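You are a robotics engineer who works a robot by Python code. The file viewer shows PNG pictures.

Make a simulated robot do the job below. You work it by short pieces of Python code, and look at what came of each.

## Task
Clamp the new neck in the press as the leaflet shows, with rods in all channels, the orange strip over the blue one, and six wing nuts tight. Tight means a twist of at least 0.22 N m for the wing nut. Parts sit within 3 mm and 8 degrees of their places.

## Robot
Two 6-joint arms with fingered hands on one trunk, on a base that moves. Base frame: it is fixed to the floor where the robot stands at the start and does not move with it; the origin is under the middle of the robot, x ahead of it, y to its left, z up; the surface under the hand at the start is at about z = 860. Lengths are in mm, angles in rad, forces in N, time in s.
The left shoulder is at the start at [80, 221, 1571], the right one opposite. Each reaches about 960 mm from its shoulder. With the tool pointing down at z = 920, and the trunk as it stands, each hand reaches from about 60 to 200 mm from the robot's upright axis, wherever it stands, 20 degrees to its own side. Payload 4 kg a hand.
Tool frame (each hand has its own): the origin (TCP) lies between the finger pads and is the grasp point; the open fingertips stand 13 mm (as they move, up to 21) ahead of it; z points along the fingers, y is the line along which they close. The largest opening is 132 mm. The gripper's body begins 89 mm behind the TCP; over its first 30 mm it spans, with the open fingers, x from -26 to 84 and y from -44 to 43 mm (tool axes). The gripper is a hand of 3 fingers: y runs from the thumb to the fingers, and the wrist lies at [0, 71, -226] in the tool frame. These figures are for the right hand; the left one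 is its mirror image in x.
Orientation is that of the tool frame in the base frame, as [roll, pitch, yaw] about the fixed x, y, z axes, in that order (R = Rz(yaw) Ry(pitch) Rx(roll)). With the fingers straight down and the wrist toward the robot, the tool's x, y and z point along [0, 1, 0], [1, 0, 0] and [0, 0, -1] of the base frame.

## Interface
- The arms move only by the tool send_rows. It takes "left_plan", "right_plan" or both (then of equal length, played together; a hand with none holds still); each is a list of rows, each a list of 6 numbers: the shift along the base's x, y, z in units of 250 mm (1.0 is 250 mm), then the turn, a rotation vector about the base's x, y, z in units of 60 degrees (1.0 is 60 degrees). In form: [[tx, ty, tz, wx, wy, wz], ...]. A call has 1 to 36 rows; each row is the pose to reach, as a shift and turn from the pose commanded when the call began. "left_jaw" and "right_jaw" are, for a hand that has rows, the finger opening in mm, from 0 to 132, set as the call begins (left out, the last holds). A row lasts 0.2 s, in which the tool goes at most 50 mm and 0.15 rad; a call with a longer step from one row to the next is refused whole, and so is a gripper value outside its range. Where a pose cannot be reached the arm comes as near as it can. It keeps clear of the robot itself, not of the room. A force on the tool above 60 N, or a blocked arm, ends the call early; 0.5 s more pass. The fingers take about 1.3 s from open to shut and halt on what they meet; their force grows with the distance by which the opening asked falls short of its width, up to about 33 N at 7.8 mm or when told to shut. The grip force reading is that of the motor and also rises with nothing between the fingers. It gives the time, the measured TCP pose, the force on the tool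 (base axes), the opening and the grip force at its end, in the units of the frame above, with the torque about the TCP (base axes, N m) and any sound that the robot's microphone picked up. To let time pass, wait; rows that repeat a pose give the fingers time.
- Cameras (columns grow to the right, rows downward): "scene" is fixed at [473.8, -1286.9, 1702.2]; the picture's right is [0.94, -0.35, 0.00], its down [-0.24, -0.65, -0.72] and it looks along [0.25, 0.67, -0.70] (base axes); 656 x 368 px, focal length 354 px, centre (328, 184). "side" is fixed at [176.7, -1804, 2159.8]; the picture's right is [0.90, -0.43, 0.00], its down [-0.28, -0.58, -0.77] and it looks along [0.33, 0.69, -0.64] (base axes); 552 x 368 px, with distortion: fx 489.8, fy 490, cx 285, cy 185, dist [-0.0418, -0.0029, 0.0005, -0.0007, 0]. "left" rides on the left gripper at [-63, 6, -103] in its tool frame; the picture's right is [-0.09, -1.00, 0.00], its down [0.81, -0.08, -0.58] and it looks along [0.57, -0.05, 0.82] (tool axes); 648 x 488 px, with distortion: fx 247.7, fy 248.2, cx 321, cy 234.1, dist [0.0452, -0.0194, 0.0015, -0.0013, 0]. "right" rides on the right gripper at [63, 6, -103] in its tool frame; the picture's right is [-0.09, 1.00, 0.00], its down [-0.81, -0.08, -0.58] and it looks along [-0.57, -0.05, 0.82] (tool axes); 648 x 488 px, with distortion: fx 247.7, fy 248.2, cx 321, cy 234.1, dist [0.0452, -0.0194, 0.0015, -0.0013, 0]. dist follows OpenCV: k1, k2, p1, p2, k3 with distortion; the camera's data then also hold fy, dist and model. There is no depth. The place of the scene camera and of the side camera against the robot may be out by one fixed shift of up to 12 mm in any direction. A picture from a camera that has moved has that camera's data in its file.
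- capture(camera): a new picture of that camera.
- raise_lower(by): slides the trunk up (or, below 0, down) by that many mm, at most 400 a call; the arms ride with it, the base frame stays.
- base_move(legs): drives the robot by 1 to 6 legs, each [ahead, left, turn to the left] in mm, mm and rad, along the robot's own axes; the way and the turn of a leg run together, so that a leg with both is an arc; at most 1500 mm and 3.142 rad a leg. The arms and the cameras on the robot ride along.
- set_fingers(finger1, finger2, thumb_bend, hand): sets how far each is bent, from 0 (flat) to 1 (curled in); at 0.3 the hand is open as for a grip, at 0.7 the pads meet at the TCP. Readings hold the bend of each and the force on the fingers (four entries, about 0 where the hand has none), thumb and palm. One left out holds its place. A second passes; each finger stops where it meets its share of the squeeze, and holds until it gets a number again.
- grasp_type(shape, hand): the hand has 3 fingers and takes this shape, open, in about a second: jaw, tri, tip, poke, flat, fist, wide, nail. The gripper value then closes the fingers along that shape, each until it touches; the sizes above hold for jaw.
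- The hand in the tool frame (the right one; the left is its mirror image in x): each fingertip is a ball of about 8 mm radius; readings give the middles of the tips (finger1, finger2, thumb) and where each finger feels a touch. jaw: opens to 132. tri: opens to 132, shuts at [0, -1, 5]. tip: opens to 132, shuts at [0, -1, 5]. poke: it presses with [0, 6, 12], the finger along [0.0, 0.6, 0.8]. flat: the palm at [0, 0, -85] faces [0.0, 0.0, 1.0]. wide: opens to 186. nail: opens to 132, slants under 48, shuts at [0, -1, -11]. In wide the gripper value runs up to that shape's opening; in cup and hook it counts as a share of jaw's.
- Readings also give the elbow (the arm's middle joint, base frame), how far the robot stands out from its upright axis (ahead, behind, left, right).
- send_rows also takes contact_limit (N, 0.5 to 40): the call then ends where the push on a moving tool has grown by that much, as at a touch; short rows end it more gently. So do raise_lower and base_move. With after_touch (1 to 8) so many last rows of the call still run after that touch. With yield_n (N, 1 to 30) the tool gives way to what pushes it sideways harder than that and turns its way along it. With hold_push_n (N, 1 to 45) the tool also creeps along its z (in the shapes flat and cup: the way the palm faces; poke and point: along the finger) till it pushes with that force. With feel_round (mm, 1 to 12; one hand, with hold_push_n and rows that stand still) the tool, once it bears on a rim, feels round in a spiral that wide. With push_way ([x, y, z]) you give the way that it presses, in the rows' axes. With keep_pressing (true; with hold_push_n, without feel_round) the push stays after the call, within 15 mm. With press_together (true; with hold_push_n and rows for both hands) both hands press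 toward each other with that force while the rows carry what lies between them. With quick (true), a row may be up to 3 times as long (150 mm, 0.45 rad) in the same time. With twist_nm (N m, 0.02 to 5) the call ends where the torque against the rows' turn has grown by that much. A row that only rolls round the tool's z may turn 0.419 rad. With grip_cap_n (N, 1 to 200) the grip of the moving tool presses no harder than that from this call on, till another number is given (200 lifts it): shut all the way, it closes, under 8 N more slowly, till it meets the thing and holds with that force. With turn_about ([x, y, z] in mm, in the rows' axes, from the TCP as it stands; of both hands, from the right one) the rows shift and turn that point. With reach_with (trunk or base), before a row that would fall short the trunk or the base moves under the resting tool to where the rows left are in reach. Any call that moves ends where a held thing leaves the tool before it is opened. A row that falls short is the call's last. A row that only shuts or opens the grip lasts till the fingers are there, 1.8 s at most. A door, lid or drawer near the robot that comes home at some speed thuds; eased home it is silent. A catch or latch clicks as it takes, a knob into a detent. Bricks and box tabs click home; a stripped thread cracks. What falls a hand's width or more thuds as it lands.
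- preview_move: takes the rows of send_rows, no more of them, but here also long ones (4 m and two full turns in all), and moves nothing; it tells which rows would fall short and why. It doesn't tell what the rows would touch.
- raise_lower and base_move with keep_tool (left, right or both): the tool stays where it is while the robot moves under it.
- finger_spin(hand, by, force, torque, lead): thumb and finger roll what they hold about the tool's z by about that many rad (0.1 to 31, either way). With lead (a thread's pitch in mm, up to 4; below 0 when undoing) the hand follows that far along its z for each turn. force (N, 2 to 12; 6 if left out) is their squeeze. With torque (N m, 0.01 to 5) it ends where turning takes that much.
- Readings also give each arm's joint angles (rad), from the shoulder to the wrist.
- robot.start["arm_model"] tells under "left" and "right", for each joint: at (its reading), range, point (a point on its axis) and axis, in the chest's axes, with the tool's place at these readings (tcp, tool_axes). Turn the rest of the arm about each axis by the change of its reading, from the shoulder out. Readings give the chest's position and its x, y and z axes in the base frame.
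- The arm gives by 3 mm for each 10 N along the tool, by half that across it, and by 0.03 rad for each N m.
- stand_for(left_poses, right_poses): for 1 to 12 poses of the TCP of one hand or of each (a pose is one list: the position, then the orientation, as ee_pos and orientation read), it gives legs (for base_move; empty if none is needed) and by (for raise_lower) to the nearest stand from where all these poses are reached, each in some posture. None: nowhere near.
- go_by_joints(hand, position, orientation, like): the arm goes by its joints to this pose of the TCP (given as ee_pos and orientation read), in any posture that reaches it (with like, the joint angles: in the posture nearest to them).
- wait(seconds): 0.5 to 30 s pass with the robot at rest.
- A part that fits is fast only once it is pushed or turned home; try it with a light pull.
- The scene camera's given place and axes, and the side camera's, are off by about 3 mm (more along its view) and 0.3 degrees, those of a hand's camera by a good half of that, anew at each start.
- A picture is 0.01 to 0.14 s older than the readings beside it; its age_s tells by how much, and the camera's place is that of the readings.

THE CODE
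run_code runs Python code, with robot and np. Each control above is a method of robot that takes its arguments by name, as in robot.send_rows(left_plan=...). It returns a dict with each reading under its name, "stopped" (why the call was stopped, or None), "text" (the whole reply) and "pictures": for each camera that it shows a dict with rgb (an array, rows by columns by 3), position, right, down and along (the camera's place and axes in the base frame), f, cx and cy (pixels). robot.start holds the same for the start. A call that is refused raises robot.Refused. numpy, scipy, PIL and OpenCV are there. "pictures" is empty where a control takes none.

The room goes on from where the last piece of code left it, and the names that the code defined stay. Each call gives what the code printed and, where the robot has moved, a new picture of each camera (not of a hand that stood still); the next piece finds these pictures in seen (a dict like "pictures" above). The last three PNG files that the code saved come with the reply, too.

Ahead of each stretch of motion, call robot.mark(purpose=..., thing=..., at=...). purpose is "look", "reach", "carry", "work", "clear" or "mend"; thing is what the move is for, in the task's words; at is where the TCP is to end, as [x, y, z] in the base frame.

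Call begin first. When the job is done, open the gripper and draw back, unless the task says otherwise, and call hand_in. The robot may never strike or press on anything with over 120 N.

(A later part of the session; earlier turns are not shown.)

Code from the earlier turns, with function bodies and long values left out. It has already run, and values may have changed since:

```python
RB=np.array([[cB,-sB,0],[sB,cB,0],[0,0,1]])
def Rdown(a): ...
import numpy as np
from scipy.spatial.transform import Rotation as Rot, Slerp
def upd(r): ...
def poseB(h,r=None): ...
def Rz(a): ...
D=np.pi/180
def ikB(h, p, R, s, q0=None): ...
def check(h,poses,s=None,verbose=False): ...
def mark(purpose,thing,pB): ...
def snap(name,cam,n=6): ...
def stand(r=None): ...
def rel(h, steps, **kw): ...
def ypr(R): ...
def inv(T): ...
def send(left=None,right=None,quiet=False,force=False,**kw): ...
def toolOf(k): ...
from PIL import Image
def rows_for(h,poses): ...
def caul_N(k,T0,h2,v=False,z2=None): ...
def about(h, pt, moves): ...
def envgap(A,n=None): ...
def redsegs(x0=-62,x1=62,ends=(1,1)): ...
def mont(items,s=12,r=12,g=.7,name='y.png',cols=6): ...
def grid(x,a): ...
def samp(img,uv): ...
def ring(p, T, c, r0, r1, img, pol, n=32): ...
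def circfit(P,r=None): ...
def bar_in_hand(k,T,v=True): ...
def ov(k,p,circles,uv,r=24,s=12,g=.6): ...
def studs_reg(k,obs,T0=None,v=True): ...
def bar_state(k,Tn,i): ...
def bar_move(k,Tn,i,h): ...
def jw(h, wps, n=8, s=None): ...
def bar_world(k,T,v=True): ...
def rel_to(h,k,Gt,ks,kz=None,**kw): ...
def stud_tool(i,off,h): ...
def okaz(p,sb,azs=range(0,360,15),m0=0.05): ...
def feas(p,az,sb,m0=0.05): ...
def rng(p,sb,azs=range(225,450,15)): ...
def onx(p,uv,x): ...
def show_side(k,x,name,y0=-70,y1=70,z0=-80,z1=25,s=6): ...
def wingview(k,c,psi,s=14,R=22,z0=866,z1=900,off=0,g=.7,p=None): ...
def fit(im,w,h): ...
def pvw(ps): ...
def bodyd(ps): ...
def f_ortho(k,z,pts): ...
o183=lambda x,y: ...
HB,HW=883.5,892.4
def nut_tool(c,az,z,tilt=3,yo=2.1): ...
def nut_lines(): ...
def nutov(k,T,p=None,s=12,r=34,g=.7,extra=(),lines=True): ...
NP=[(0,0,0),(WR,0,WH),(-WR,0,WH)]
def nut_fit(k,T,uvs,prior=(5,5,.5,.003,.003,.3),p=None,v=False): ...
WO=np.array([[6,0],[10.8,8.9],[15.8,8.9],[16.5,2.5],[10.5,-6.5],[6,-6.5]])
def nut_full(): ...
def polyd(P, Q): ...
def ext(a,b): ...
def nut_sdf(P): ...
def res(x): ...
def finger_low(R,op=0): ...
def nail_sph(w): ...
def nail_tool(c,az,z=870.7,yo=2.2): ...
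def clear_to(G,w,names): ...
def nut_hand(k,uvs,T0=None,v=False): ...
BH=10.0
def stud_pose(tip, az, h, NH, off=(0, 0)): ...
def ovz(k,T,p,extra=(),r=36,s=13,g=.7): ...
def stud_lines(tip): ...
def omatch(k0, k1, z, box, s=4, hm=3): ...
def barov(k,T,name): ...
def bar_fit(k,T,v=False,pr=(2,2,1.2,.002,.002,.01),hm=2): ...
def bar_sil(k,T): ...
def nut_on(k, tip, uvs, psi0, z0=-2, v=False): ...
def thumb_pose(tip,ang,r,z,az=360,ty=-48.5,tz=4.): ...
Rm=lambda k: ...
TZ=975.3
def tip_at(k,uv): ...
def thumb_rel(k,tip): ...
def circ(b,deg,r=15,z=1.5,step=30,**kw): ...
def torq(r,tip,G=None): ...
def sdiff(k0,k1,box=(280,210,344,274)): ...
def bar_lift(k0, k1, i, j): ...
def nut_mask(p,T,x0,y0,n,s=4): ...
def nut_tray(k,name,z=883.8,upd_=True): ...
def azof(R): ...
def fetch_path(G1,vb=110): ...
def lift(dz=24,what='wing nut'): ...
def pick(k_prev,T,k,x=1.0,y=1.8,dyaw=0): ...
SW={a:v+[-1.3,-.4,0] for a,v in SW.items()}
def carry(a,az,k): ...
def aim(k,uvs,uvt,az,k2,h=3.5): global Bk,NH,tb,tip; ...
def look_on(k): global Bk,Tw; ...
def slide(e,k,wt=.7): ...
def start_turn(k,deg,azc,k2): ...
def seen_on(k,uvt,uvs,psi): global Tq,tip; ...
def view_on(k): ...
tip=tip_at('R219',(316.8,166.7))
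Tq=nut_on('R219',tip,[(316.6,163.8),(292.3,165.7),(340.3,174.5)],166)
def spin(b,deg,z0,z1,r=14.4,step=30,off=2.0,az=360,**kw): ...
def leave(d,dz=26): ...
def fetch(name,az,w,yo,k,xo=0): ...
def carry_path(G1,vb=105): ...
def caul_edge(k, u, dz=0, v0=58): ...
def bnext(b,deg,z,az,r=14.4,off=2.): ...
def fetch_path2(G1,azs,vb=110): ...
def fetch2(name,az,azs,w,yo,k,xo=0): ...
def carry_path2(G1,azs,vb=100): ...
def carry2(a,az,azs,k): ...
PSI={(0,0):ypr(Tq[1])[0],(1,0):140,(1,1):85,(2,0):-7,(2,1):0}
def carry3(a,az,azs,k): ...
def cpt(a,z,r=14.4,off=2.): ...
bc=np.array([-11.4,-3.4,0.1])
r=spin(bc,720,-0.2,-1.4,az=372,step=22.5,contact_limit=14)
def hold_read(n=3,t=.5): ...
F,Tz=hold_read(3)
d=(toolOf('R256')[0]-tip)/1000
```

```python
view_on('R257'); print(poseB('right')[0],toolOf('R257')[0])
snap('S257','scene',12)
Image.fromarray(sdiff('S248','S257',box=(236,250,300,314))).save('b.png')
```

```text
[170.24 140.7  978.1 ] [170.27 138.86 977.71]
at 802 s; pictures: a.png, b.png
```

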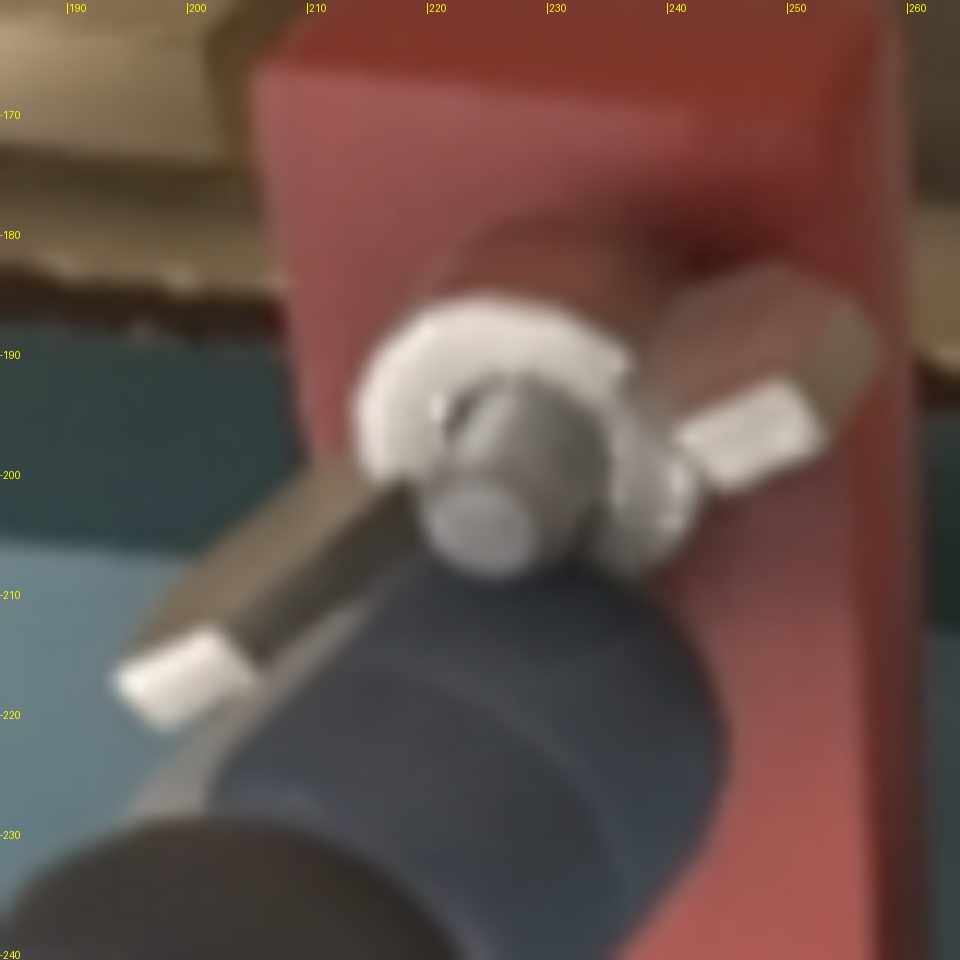

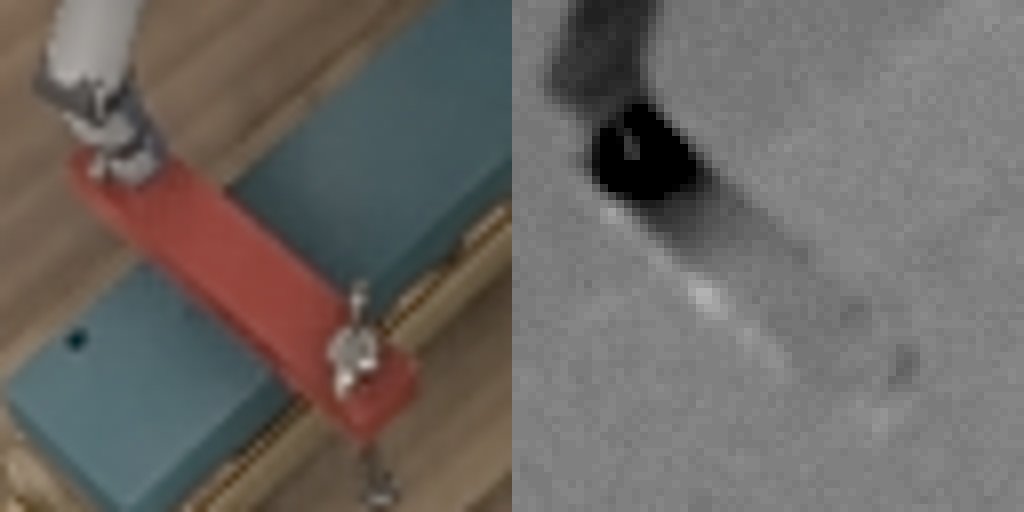

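```python
b=seen_on('R257',(224.2,204.3),[(228.3,197.8),(246.8,196.8),(199.8,217)],32)
print(HB,BH,NP)
def wr_clear(w,delta,xc,zb,yc=0):
    # clearance of finger1, finger2, thumb from the nut; zb = ball height over the boss top
    P,rr=nail_sph(w); R=Rdown(0.); W=(P-[xc,yc,-11.5])@R.T+[0,0,zb]
    d=nut_sdf(W@Rz(-delta*D))-rr
    return np.round([d[:12].min(),d[12:24].min(),d[24:].min()],1)
for w in (24,20,15,12):
    for dl in (10,14,18,22,26,30): print(w,dl,[tuple(wr_clear(w,dl,6,z)) for z in (4,8)])
```

```text
tip [122.91 141.24 975.3 ]
R257 boss top - tip -6.35  gap over bar -0.35  psi 30.7  off [ 0.1  -0.01] res [-0.2  0.9 -0.2 -0.3  0.1 -0.5  0.4 -0. ]
thumb rel tip [ -0.3 -12.7  -2.2] r 12.7 ang -91
883.5 10.0 [(0, 0, 0), (13.3, 0, 8.9), (-13.3, 0, 8.9)]
24 10 [(np.float64(0.2), np.float64(6.3), np.float64(0.5)), (np.float64(0.3), np.float64(6.5), np.float64(0.6))]
24 14 [(np.float64(1.3), np.float64(5.3), np.float64(1.5)), (np.float64(1.3), np.float64(5.5), np.float64(1.6))]
24 18 [(np.float64(2.4), np.float64(4.4), np.float64(2.6)), (np.float64(2.4), np.float64(4.7), np.float64(2.7))]
24 22 [(np.float64(3.5), np.float64(3.7), np.float64(3.8)), (np.float64(3.5), np.float64(4.0), np.float64(3.8))]
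24 26 [(np.float64(4.6), np.float64(3.0), np.float64(4.9)), (np.float64(4.6), np.float64(3.4), np.float64(4.9))]
24 30 [(np.float64(5.6), np.float64(2.5), np.float64(5.9)), (np.float64(5.6), np.float64(2.9), np.float64(5.9))]
20 10 [(np.float64(-0.4), np.float64(5.9), np.float64(-0.3)), (np.float64(-0.4), np.float64(6.0), np.float64(-0.2))]
20 14 [(np.float64(0.7), np.float64(4.8), np.float64(0.8)), (np.float64(0.7), np.float64(5.0), np.float64(0.9))]
20 18 [(np.float64(1.8), np.float64(3.9), np.float64(2.0)), (np.float64(1.8), np.float64(4.1), np.float64(2.0))]
20 22 [(np.float64(2.8), np.float64(3.0), np.float64(3.0)), (np.float64(2.8), np.float64(3.2), np.float64(3.0))]
20 26 [(np.float64(3.8), np.float64(2.2), np.float64(4.0)), (np.float64(3.8), np.float64(2.5), np.float64(4.0))]
20 30 [(np.float64(4.5), np.float64(1.5), np.float64(4.9)), (np.float64(4.6), np.float64(1.9), np.float64(4.9))]
15 10 [(np.float64(-0.9), np.float64(5.8), np.float64(-0.7)), (np.float64(-0.9), np.float64(5.9), np.float64(-0.7))]
15 14 [(np.float64(0.1), np.float64(4.7), np.float64(0.2)), (np.float64(0.1), np.float64(4.8), np.float64(0.2))]
15 18 [(np.float64(1.0), np.float64(3.6), np.float64(1.2)), (np.float64(1.0), np.float64(3.7), np.float64(1.2))]
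15 22 [(np.float64(1.9), np.float64(2.6), np.float64(2.1)), (np.float64(1.9), np.float64(2.8), np.float64(2.1))]
15 26 [(np.float64(2.3), np.float64(1.6), np.float64(2.9)), (np.float64(2.7), np.float64(1.8), np.float64(2.9))]
15 30 [(np.float64(2.3), np.float64(0.7), np.float64(3.4)), (np.float64(3.4), np.float64(1.0), np.float64(3.7))]
12 10 [(np.float64(-1.1), np.float64(5.7), np.float64(-1.0)), (np.float64(-1.1), np.float64(5.9), np.float64(-1.0))]
12 14 [(np.float64(-0.3), np.float64(4.7), np.float64(-0.1)), (np.float64(-0.3), np.float64(4.9), np.float64(-0.1))]
12 18 [(np.float64(0.5), np.float64(3.7), np.float64(0.7)), (np.float64(0.5), np.float64(3.8), np.float64(0.7))]
12 22 [(np.float64(1.0), np.float64(2.6), np.float64(1.5)), (np.float64(1.3), np.float64(2.7), np.float64(1.5))]
12 26 [(np.float64(1.0), np.float64(1.6), np.float64(2.2)), (np.float64(2.0), np.float64(1.7), np.float64(2.3))]
12 30 [(np.float64(1.0), np.float64(0.6), np.float64(2.2)), (np.float64(2.7), np.float64(0.8), np.float64(3.0))]
at 802 s; pictures: none, as the robot has not moved
```

```python
print(WO)
def wr_pose(tip,az,z,xc=6.):
    R=Rdown(az*D); return np.array([tip[0],tip[1],z])-R@np.array([xc,0,0]),R
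tipm=np.array([122.3,141.8,TZ])
for az in (405,410,413,418,425):
    ps=[wr_pose(tipm,a,z) for a,z in [(380,990),(388,990),(396,985),(404,980),(az,978),(az,970),(az,961)]]
    print(az,pvw(ps)); check('right',ps)
ps=[wr_pose(tipm,a,961) for a in range(372,320,-6)]; print(robot.preview_move(right_plan=rows_for('right',ps))['text'][:600]); check('right',ps)
```

```text
[[ 6.   0. ]
 [10.8  8.9]
 [15.8  8.9]
 [16.5  2.5]
 [10.5 -6.5]
 [ 6.  -6.5]]
405 every row is in reach
right 7 rows: joint margin 0.44, stretch left 43, leaflet gap 236, arm lowest z 1134, max dq 0.14
410 every row is in reach
right 7 rows: joint margin 0.40, stretch left 37, leaflet gap 232, arm lowest z 1134, max dq 0.14
413 every row is in reach
right 7 rows: joint margin 0.37, stretch left 34, leaflet gap 229, arm lowest z 1134, max dq 0.15
418 every row is in reach
right 7 rows: joint margin 0.33, stretch left 29, leaflet gap 226, arm lowest z 1134, max dq 0.23
425 every row is in reach
right 7 rows: joint margin 0.28, stretch left 21, leaflet gap 221, arm lowest z 1134, max dq 0.34
right hand would fall short: row 9 (row 9: joint 6 at its end (1 is at the shoulder); short by 1.0 mm and 0.087 rad; no clear posture reaches the last pose from here; it does with the base 100.0 mm ahead and 0.0 to the left; it does with the tool turned by [0.209, 0.157, 0.0] rad about the base axes; with reach_with the robot looks for a place from which the rows are in reach)
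right fingertips at the last pose, as now bent (base frame): [[516.0, -780.0, 957.0], [513.0, -804.0, 957.0], [419.0, -779.0, 957.0]]
right 9 rows: joint margin -0.12, stretch left 75, leaflet gap 255, arm lowest z 1125, max dq 0.14
at 806 s; pictures: scene, side
```

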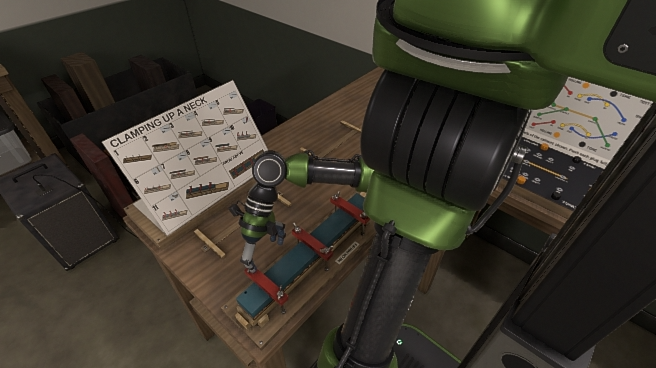

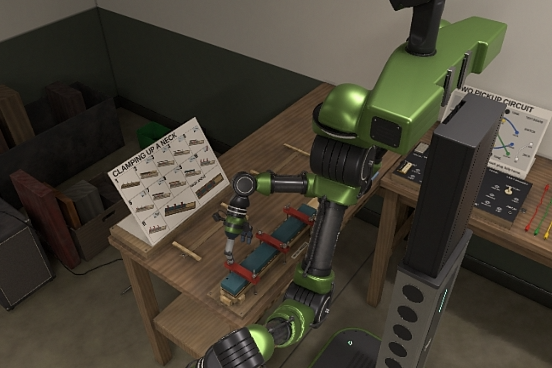

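```python
def interp(G0,G1,ks):
    w=Rot.from_matrix(G1[1]@G0[1].T).as_rotvec()
    return [(G0[0]+np.r_[(G1[0]-G0[0])[:2]*a,(G1[0]-G0[0])[2]*b],Rot.from_rotvec(w*c).as_matrix()@G0[1]) for a,b,c in ks]
def wr_view(k,T):
    snap(k,'right'); Image.fromarray(nutov(k,T,r=40,s=12,g=.8,lines=False)).save('a.png')
G0=poseB('right'); G1=wr_pose(tipm,412.7,979.5)
mark('reach','wing nut',G1[0])
pl=[(G0[0]+[1,-2,4],G0[1]),(G0[0]+[0,-2,14],Rz(3*D)@G0[1])]
r=send(right=pl)
ps=interp(pl[-1],G1,[(.15,-.1,.19),(.45,-.1,.39),(.75,.1,.59),(.93,.5,.79),(1,.9,.95),(1,1,1)])
r=send(right=ps,right_jaw=20,grip_cap_n=200); print(r['stopped'],r['right_fingertips'])
wr_view('R258',Tq)
```

```text
right p [168.17 138.74 992.3 ] yaw 15.24 z [   15.   -17. -1000.] F [0.33 0.62 0.4 ] T [ 0.    0.01 -0.01] w 79.8 gf 0.0
stand [ 379.16 -299.02   89.75 1523.5 ] t 806.8
right p [128.31 138.6  978.8 ] yaw 52.70 z [    2.     1. -1000.] F [ 0.25  0.89 -0.3 ] T [ 0.04  0.   -0.01] w 18.7 gf 0.0
stand [ 378.81 -298.83   89.75 1523.5 ] t 808.5
None [[12.5, 15.6, -11.9], [-12.9, 16.1, -12.3], [0.0, -16.8, -12.8]]
at 809 s; pictures: scene, right, side, a.png
```

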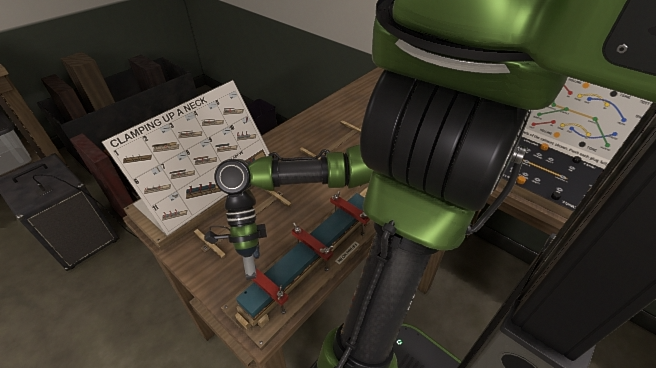

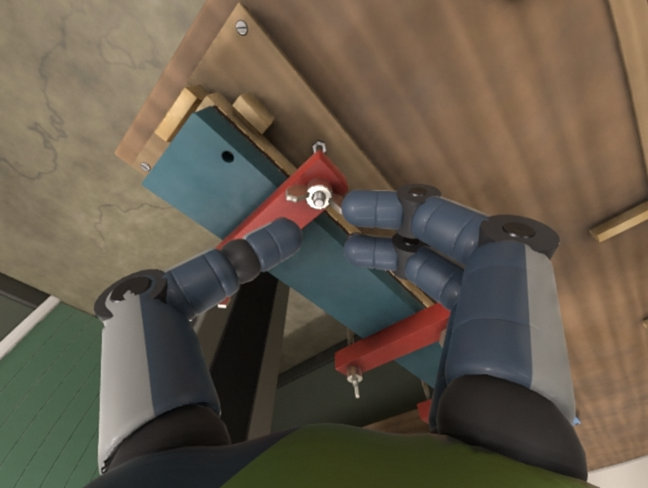

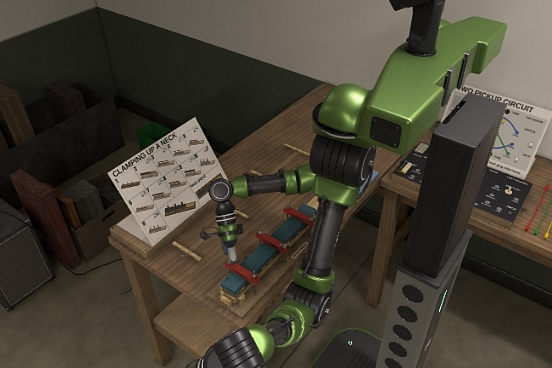

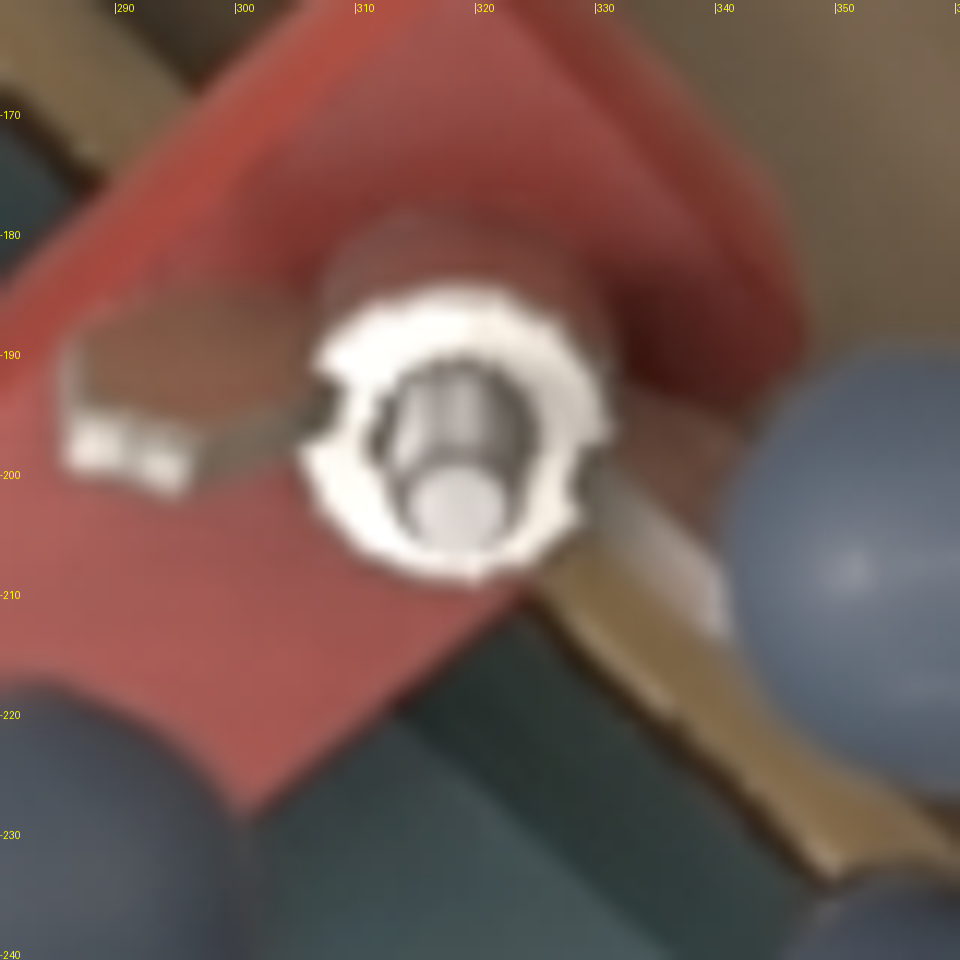

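```python
def wr_see(k,uvt,uvs,psi):
    global tip,Tq
    tip=tip_at(k,uvt); Tq=nut_on(k,tip,uvs,psi,z0=-6.3); G=toolOf(k); n=inv(G)[0]+inv(G)[1]@tip
    dl=(azof(G[1])-ypr(Tq[1])[0]+90)%180-90; print('tip',tip,'in tool',n,'delta %.1f'%dl,'tool',G[0],poseB('right')[0]); return n,dl
n,dl=wr_see('R258',(318.5,202.7),[(318.5,196.4),None,(291.0,198.4)],31)
```

```text
R258 boss top - tip -6.67  gap over bar -0.67  psi 32.6  off [-0.18 -0.04] res [-0.7 -0.   1.   0.2 -0.7 -0.2]
tip [121.19 140.96 975.3 ] in tool [ 7.36 -0.81  4.81] delta 20.1 tool [127.52 137.14 980.13] [128.31 138.6  978.8 ]
at 809 s; pictures: none, as the robot has not moved
```

```python
def wr_down(n,dyaw=0,xc=6.,yc=-.4,zt=-14.2):
    R=poseB('right')[1]; d=R@np.array([n[0]-xc,n[1]-yc,0]); h=n[2]-zt
    mark('reach','wing nut',poseB('right')[0]+[d[0],d[1],-h])
    r=rel('right',[[d[0],d[1],-h*k,0,0,dyaw*D] for k in (.2,.45,.7,.92,1)],contact_limit=5)
    print(r['right_finger forces'],r['right_fingertips']); return r
def wr_twist(deg,nm,step=4.,w=12,xc=6.,yc=-.4):
    R=poseB('right')[1]; ax=R@np.array([xc,yc,0]); ax[2]=0; n=int(np.ceil(deg/step)); a0=azof(R)
    mark('work','wing nut',poseB('right')[0]); kw={} if w is None else dict(right_jaw=w)
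    r=rel('right',[[0,0,0,0,0,-deg*i/n*D] for i in range(1,n+1)],turn_about=[float(x) for x in RB@ax],twist_nm=nm,**kw)
    F=RB.T@np.array(r['right_force']); Tz=r['right_torque'][2]; R=poseB('right')[1]; d=-(R@np.array([xc,yc,0]))/1000
    print('turned %.1f  axis torque %.3f'%(a0-azof(R),Tz+d[0]*F[1]-d[1]*F[0]),r['right_finger forces'],r['right_fingertips'],r.get('right_touch'))
    print([l for l in r['text'].split('\n') if not l.startswith(('left_','right_','chest','trunk','robot x','stands','clock'))]); return r
r=wr_down(np.array([7.5,-.8,4.4]),dyaw=1)
assert not r['stopped']
r=wr_twist(78,0.25)
wr_view('R259',Tq)
```

```text
right p [126.74 138.42 962.2 ] yaw 53.62 z [    4.     2. -1000.] F [-0.49  0.15 -0.1 ] T [-0.03 -0.03 -0.01] w 20.4 gf 0.0
stand [ 378.72 -298.78   89.75 1523.5 ] t 810.2
[0.0, 0.0, 0.0, 0.0, 0.0, 0.1] [[11.5, 18.5, -11.0], [-11.7, 18.0, -11.0], [-0.4, -19.3, -12.4]]
right p [118.49 136.36 961.8 ] yaw -23.91 z [   -3.     0. -1000.] F [ 0.54 -1.54 -0.2 ] T [0.06 0.   0.11] w 11.4 gf 0.4
stand [ 379.01 -299.51   89.75 1523.5 ] t 814.6
turned 77.5  axis torque 0.116 [4.2, 0.1, 0.0, 0.0, 5.2, 0.1] [[12.0, 14.2, -11.7], [-12.0, 13.6, -10.8], [0.5, -12.2, -13.0]] [[6.1, 11.8, -10.7], None, [7.0, -12.0, -13.7]]
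["right joints allow a turn about the tool's z of: [0.0, -1.92]"]
at 815 s; pictures: scene, right, side, a.png
```

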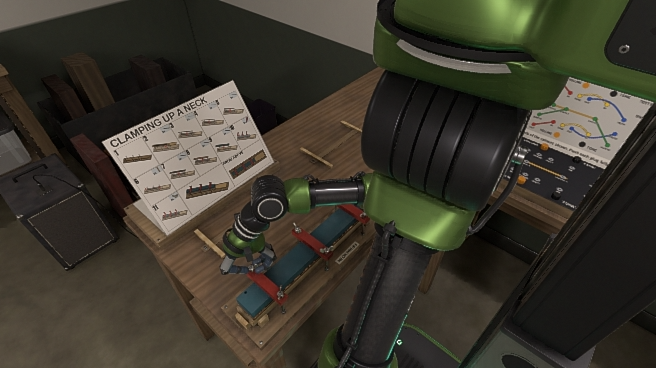

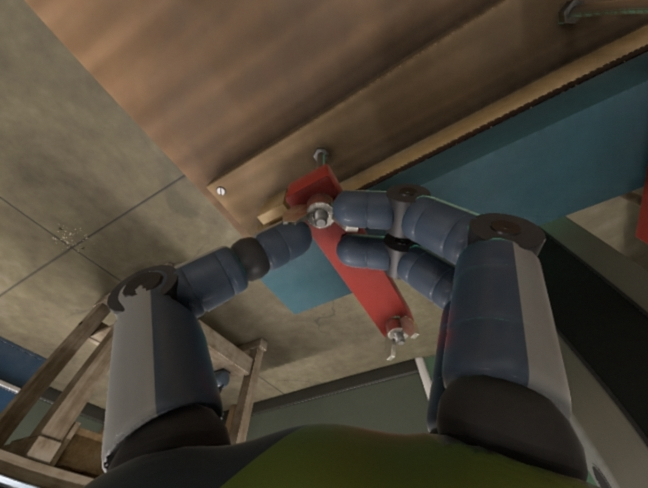

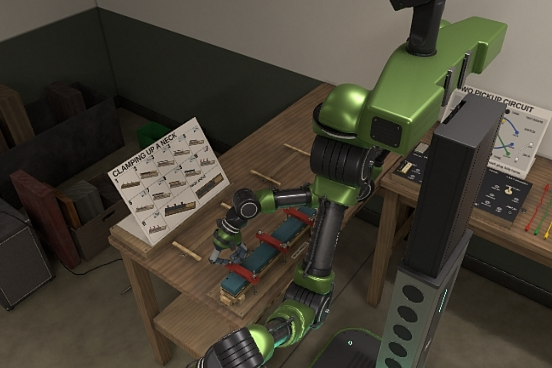

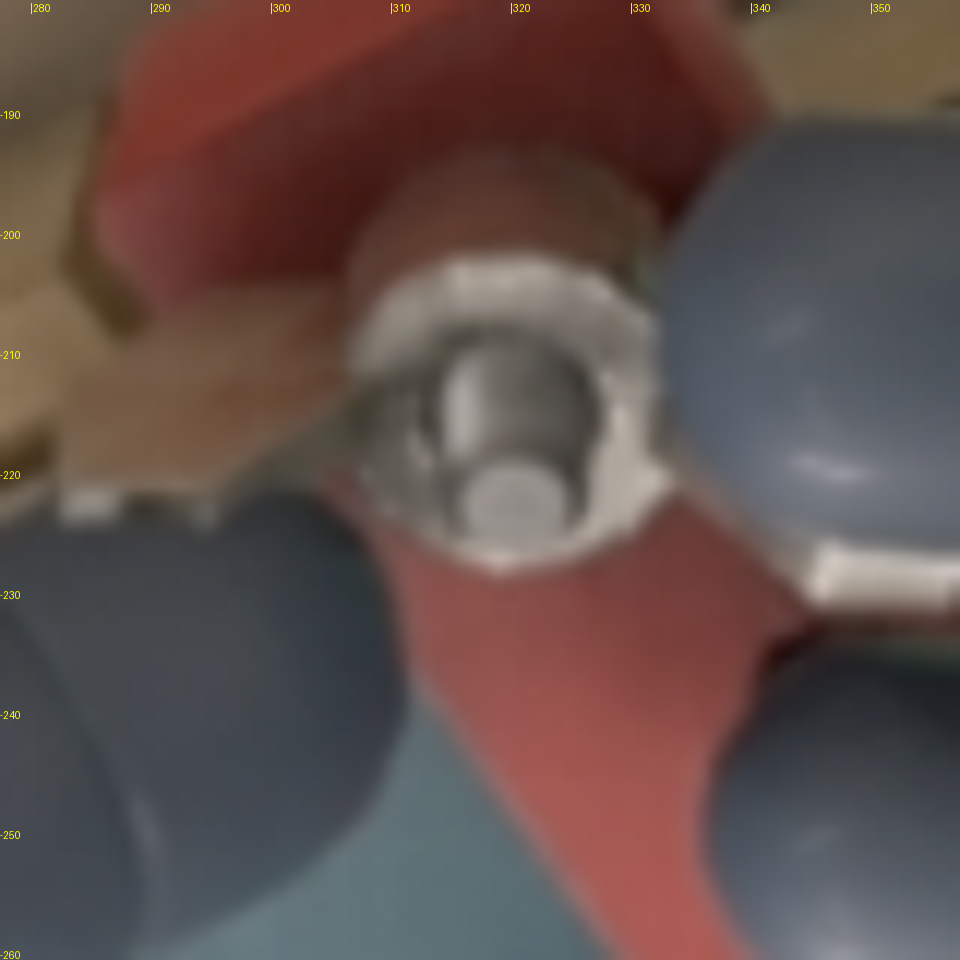

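```python
def wr_go(a,psi,k,delta=22,zt=979.5,arc=7,w=20):
    G0=poseB('right'); az0=azof(G0[1]); lo={(0,0):338,(0,1):333,(1,0):328,(1,1):318,(2,0):308,(2,1):303}[a]
    az=(psi+delta-lo)%180+lo; t=TIP[a]; G1=wr_pose(t,az,zt); print('az',az)
    c0=G0[0]+G0[1]@[6,-.4,0]; 
    up=[wr_pose(c0,az0+da,z) for da,z in ((5,G0[0][2]+.5),(9,G0[0][2]+9),(12,zt+1))]
    n=int(max(np.ceil(abs(az-az0-12)/8.3),np.ceil(np.hypot(*(t-c0)[:2])/30),2)); ps=list(up)
    for i in range(1,n+1):
        s=i/n; e=s*s*(3-2*s); ps.append(wr_pose(c0+(t-c0)*e,az0+12+(az-az0-12)*s,zt+1-s+(arc if np.hypot(*(t-c0)[:2])>20 else 1)*np.sin(np.pi*s)**.6))
    tx=pvw(ps); ww=check('right',ps); assert 'every row' in tx,tx
    mark('clear','wing nut',up[-1][0]) if False else None
    mark('reach','wing nut',G1[0]); r=send(right=ps,right_jaw=w,force=True); print(r['stopped'],r['right_fingertips'])
    wr_view(k,(t-[0,0,6.3],Rz(psi*D)))
n,dl=wr_see('R259',(320.2,222.2),[(319.8,215.5),(351,228.7),(288,222.5)],-30)
PSI[(0,1)]=ypr(Tq[1])[0]
TIP={a:SW[a].copy() for a in SW}; TIP[(0,1)]=np.array([121.6,141.3,TZ]); TIP[(0,0)]=np.array([121.9,36.7,TZ])
wr_go((0,0),PSI[(0,0)],'R260')
```

```text
R259 boss top - tip -5.88  gap over bar 0.12  psi -36.1  off [-0.1   0.16] res [ 0.3 -1.6 -0.6  0.7  0.6  0.9 -0.4  0.6]
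tip [122.36 142.18 975.3 ] in tool [  7.85   0.13 -14.07] delta 12.1 tool [119.04 135.07 961.23] [118.49 136.36 961.8 ]
az 419.95316343508404
right 12 rows: joint margin 0.28, stretch left 91, leaflet gap 268, arm lowest z 1125, max dq 0.15
right p [128.09  33.74 980.6 ] yaw 59.69 z [    1.     1. -1000.] F [ 0.45 -0.01 -0.6 ] T [ 0.    0.01 -0.01] w 20.3 gf 0.0
stand [ 378.84 -299.19   89.75 1523.5 ] t 817.6
None [[12.3, 18.1, -11.5], [-12.0, 18.1, -10.9], [-0.1, -18.7, -12.2]]
at 818 s; pictures: scene, right, side, a.png
```

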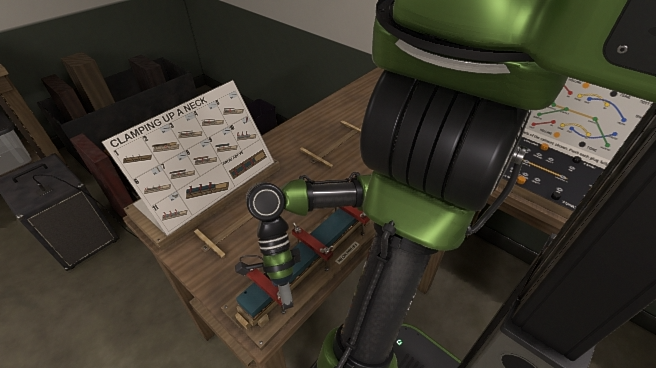

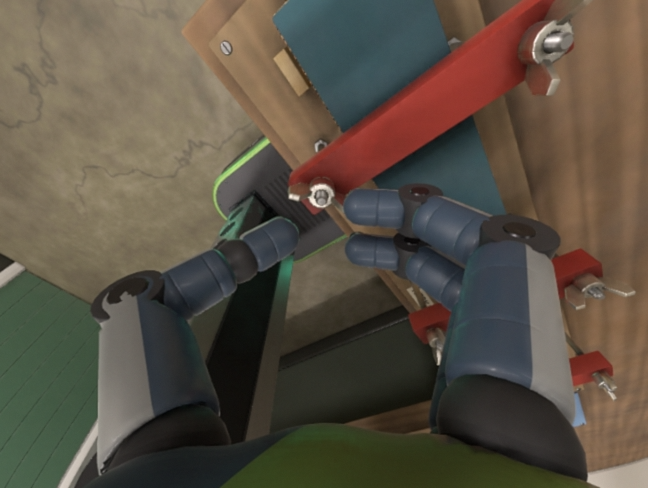

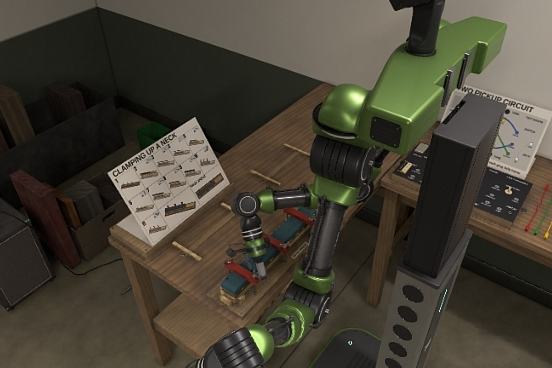

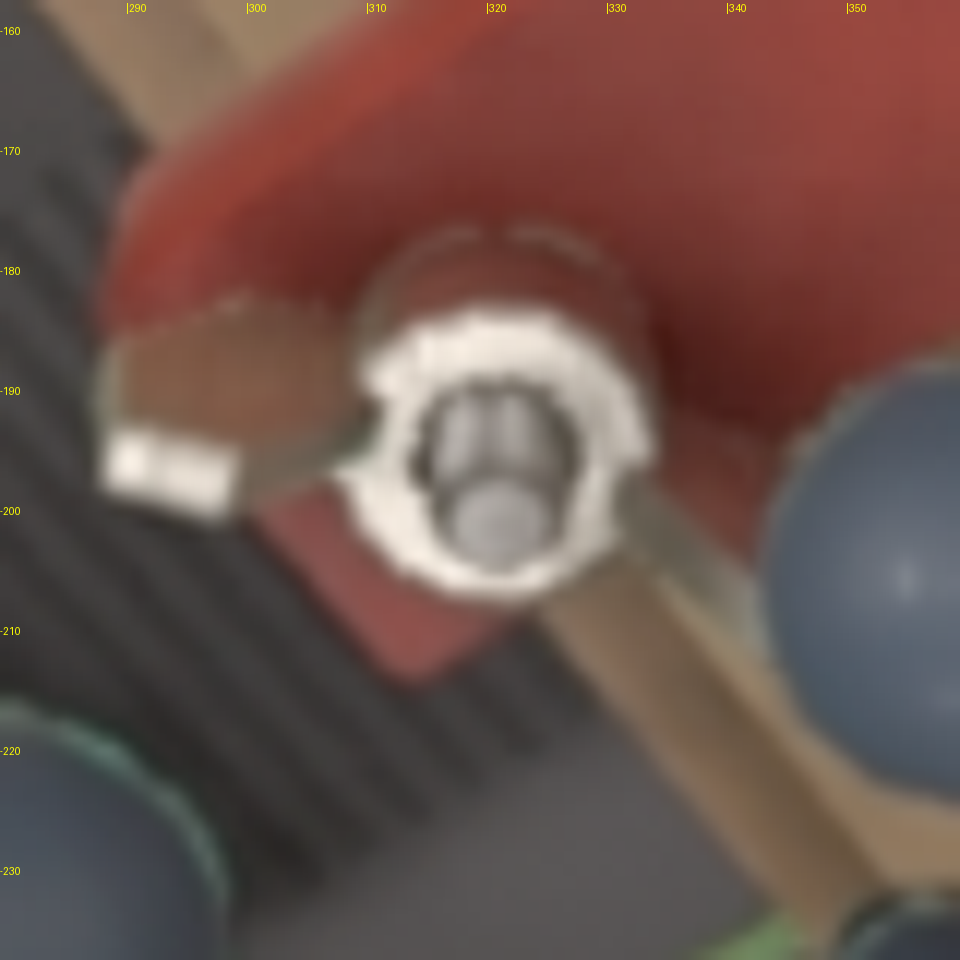

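```python
def wr_see2(k,uvt,uvs,psi,zc_=979.5):
    n,dl=wr_see(k,uvt,uvs,psi); h=(toolOf(k)[0][2]+poseB('right')[0][2]+zc_)/3-TZ
    c=np.array([63,6,-103.]); n2=c+(n-c)*(h-c[2])/(n[2]-c[2]); print('use',n2); return n2,dl
n,dl=wr_see2('R260',(320.8,200.7),[(320.75,195.0),None,(293.3,197.0)],38)
r=wr_down(n)
assert not r['stopped']
r=wr_twist(24,0.25)
assert not r['stopped']
r=wr_twist(58,0.2,w=None)
wr_view('R261',Tq)
```

```text
R260 boss top - tip -6.13  gap over bar -0.13  psi 39.7  off [-0.08 -0.03] res [-0.3 -0.   0.5  0.1 -0.3 -0.1]
tip [121.37  37.13 975.3 ] in tool [8.63 0.46 4.28] delta 20.0 tool [128.58  32.37 979.59] [128.09  33.74 980.6 ]
use [8.47 0.45 4.6 ]
right p [127.09  36.54 960.  ] yaw 59.57 z [    3.     1. -1000.] F [ 0.53 -0.28  0.3 ] T [0.01 0.02 0.01] w 20.3 gf 0.0
stand [ 378.84 -299.19   89.75 1523.5 ] t 819.1
[0.1, 0.0, 0.0, 0.1, 0.0, 0.0] [[12.3, 18.1, -11.5], [-12.0, 18.1, -10.9], [-0.1, -18.7, -12.2]]
right p [125.29  32.52 961.5 ] yaw 35.85 z [   -3.     1. -1000.] F [ 3.77 -1.22  3.3 ] T [0.01 0.02 0.05] w 7.1 gf 1.2
stand [ 380.5  -299.05   89.75 1524.3 ] t 820.7
turned 23.7  axis torque 0.063 [3.8, 0.0, 0.0, 0.0, 6.3, 0.0] [[12.1, 11.8, -10.8], [-12.4, 10.8, -12.2], [-0.2, -9.7, -14.0]] [[5.8, 8.6, -9.1], None, [5.3, -9.6, -11.4]]
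["right joints allow a turn about the tool's z of: [0.873, -1.047]"]
right p [118.99  32.83 962.1 ] yaw -21.67 z [   -4.    -1. -1000.] F [ 3.12 -2.01  4.3 ] T [0.05 0.01 0.1 ] w 6.8 gf 0.9
stand [ 381.69 -299.8    89.76 1523.4 ] t 824.2
turned 57.5  axis torque 0.122 [7.0, 0.0, 0.0, 0.0, 6.5, 0.1] [[12.1, 11.8, -10.8], [-11.8, 10.4, -11.1], [-0.8, -9.8, -12.6]] [[6.8, 12.0, -9.7], None, [5.3, -10.1, -12.7]]
["right joints allow a turn about the tool's z of: [0.0, -2.094]"]
at 824 s; pictures: scene, right, side, a.png
```

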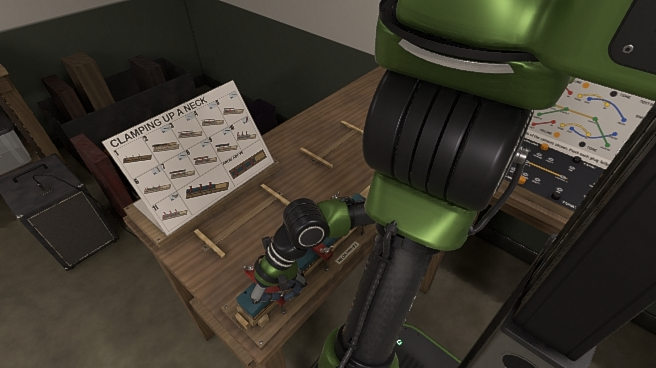

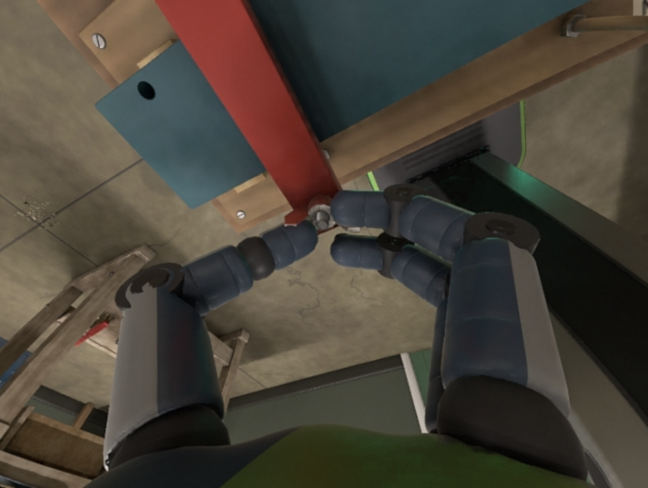

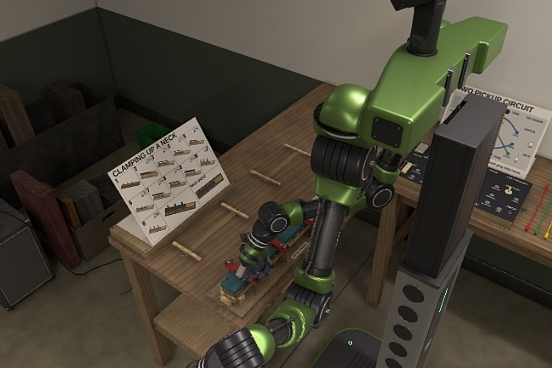

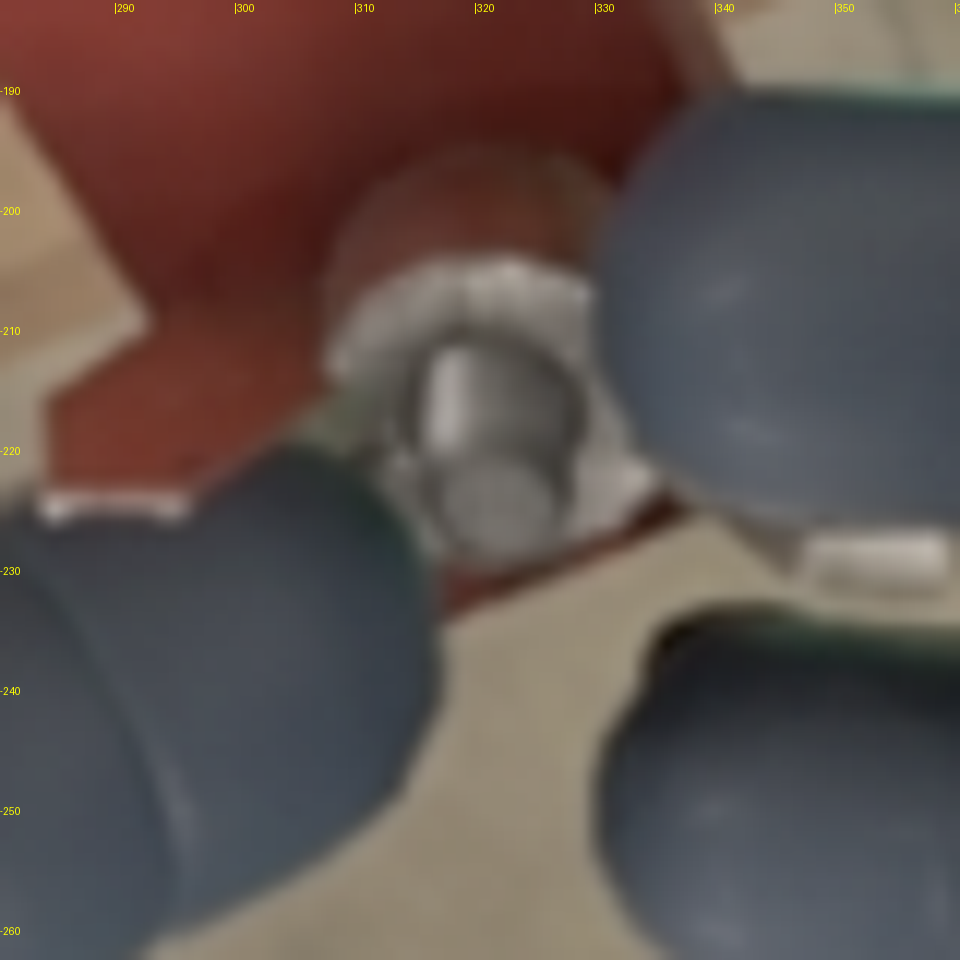

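```python
n,dl=wr_see('R261',(322,225),[(321.3,217),(353,228.8),(289.8,225)],-32); PSI[(0,0)]=ypr(Tq[1])[0]
RNG={}
sb=np.array(stand(),float)
for a in SW:
    ok=[]
    for az in range(290,480,3):
        good=True
        for z in (961,980):
            p,R=wr_pose(TIP[a],az,z,xc=-5); q,m,sl,P=ikB('right',np.array(p,float),R,sb)
            if q is None: good=False;break
            e=P[2]-[sb[0],sb[1],0]; ax=Rz(sb[2]*D)@np.array([-170,0,0]); body=np.hypot(e[0]-ax[0],e[1]-ax[1])
            good&= m>.03 and sl>22 and body>235 and q[6]>0
        if good: ok.append(az)
    RNG[a]=(ok[0],ok[-1]); print(a,ok[0],ok[-1],len(ok))
def lev_c(dc,rc=13.6,th=(0,-18.3),gap=0):
    wv=np.array([np.sin(dc*D),-np.cos(dc*D)]); nv=np.array([np.cos(dc*D),np.sin(dc*D)]); return np.array(th)-rc*wv+(9.4+gap)*nv,nv
for dc in range(-40,150,10):
    print(dc,[ [float(x) for x in wr_clear(20,dc,lev_c(dc,gap=g)[0][0],4.5,lev_c(dc,gap=g)[0][1])] for g in (0,4)],np.round(lev_c(dc)[0],1))
```

```text
R261 boss top - tip -6.39  gap over bar -0.39  psi -31.0  off [0.03 0.53] res [ 0.8 -1.7 -2.6  1.   2.3  1.4  0.1  2.1]
tip [121.73  37.96 975.3 ] in tool [  5.83   0.73 -13.28] delta 9.5 tool [118.88  32.81 962.03] [118.99  32.83 962.1 ]
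(0, 0) 341 452 38
(0, 1) 332 413 28
(1, 0) 329 419 31
(1, 1) 320 419 34
(2, 0) 308 395 30
(2, 1) 302 392 31
-40 [[14.6, 27.8, -3.2], [18.5, 31.7, 0.3]] [ 15.9 -13.9]
-30 [[9.2, 25.1, -2.1], [12.9, 28.9, 1.3]] [ 14.9 -11.2]
-20 [[4.0, 22.3, -1.2], [7.3, 25.9, 2.4]] [13.5 -8.7]
-10 [[-0.1, 18.3, -0.6], [1.9, 22.3, 3.4]] [11.6 -6.5]
0 [[-1.9, 12.9, -0.0], [-2.0, 16.7, 3.9]] [ 9.4 -4.7]
10 [[0.0, 7.5, 0.0], [-3.3, 11.1, 4.0]] [ 6.9 -3.3]
20 [[4.8, 2.6, -0.0], [0.8, 5.5, 4.0]] [ 4.2 -2.3]
30 [[8.1, -0.8, -0.0], [4.9, 0.4, 4.0]] [ 1.3 -1.8]
40 [[9.6, -1.8, 0.0], [5.9, -2.7, 4.0]] [-1.5 -1.8]
50 [[11.7, 1.4, 0.0], [7.8, -2.4, 4.0]] [-4.4 -2.4]
60 [[14.1, 6.4, 0.0], [10.3, 2.4, 4.0]] [-7.1 -3.4]
70 [[16.9, 8.5, 0.0], [13.3, 5.1, 4.0]] [-9.6 -4.8]
80 [[18.9, 10.2, -0.0], [14.9, 6.4, 4.0]] [-11.8  -6.7]
90 [[18.8, 12.4, -0.0], [15.1, 8.5, 4.0]] [-13.6  -8.9]
100 [[19.2, 15.0, 0.0], [16.0, 11.2, 4.0]] [-15.  -11.4]
110 [[20.1, 17.7, -0.0], [17.6, 14.3, 4.0]] [-16.  -14.1]
120 [[21.3, 18.8, 0.0], [19.6, 14.9, 4.0]] [-16.5 -17. ]
130 [[22.8, 18.9, -0.0], [21.9, 15.3, 4.0]] [-16.5 -19.8]
140 [[24.6, 19.5, 0.0], [24.4, 16.4, 4.0]] [-15.9 -22.7]
at 824 s; pictures: none, as the robot has not moved
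```

```python
CX=np.array([6,-.4]); 
def cpose(t,az,z,c):
    R=Rdown(az*D); return np.array([t[0],t[1],z])-R@np.array([c[0],c[1],0]),R
def hop(a,az,c1,psi,k,back=None,zt=979.5,arc=7,w=20):
    # leave the present nut (axis at CX in the tool), go to hover over nut a with its axis at c1 in the tool
    global CX
    G0=poseB('right'); az0=azof(G0[1]); t=TIP[a]; c0=G0[0]+G0[1]@np.r_[CX,0]; z0=G0[0][2]
    if back is None: up=[cpose(c0,az0+da,z,CX) for da,z in ((5,z0+.5),(9,z0+9),(12,zt+1))]; az1=az0+12; cs=CX
    else: up=[cpose(c0,az0+da,z,CX+back*s) for da,z,s in ((3,z0+.5,.8),(6,z0+9,1),(9,zt+1,1))]; az1=az0+9; cs=CX+back
    n=int(max(np.ceil(abs(az-az1)/8.3),np.ceil(np.hypot(*(t-c0)[:2])/28),2)); ps=list(up)
    for i in range(1,n+1):
        s=i/n; e=s*s*(3-2*s); ps.append(cpose(c0+(t-c0)*e,az1+(az-az1)*s,zt+1-s+(arc if np.hypot(*(t-c0)[:2])>20 else 1)*max(np.sin(np.pi*s),0)**.6,cs+(c1-cs)*e))
    tx=pvw(ps); ww=check('right',ps); assert 'every row' in tx,tx
    mark('reach','wing nut',ps[-1][0]); r=send(right=ps,right_jaw=w,force=True); print(r['stopped'],r['right_fingertips'])
    CX=np.array(c1,float); wr_view(k,(t-[0,0,6.3],Rz(psi*D)))
c1,nv=lev_c(98,gap=7)
hop((1,0),418,c1,140,'R262')
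```

```text
right 12 rows: joint margin 0.07, stretch left 138, leaflet gap 316, arm lowest z 1089, max dq 0.16
right p [268.29  48.55 977.  ] yaw 57.17 z [   -6.     5. -1000.] F [-0.36 -0.26  0.4 ] T [0.05 0.01 0.01] w 19.8 gf 0.0
stand [ 379.01 -299.51   89.75 1523.4 ] t 827.9
None [[11.8, 17.9, -11.1], [-12.9, 17.5, -10.4], [-0.2, -19.1, -12.1]]
at 828 s; pictures: scene, right, side, a.png
```

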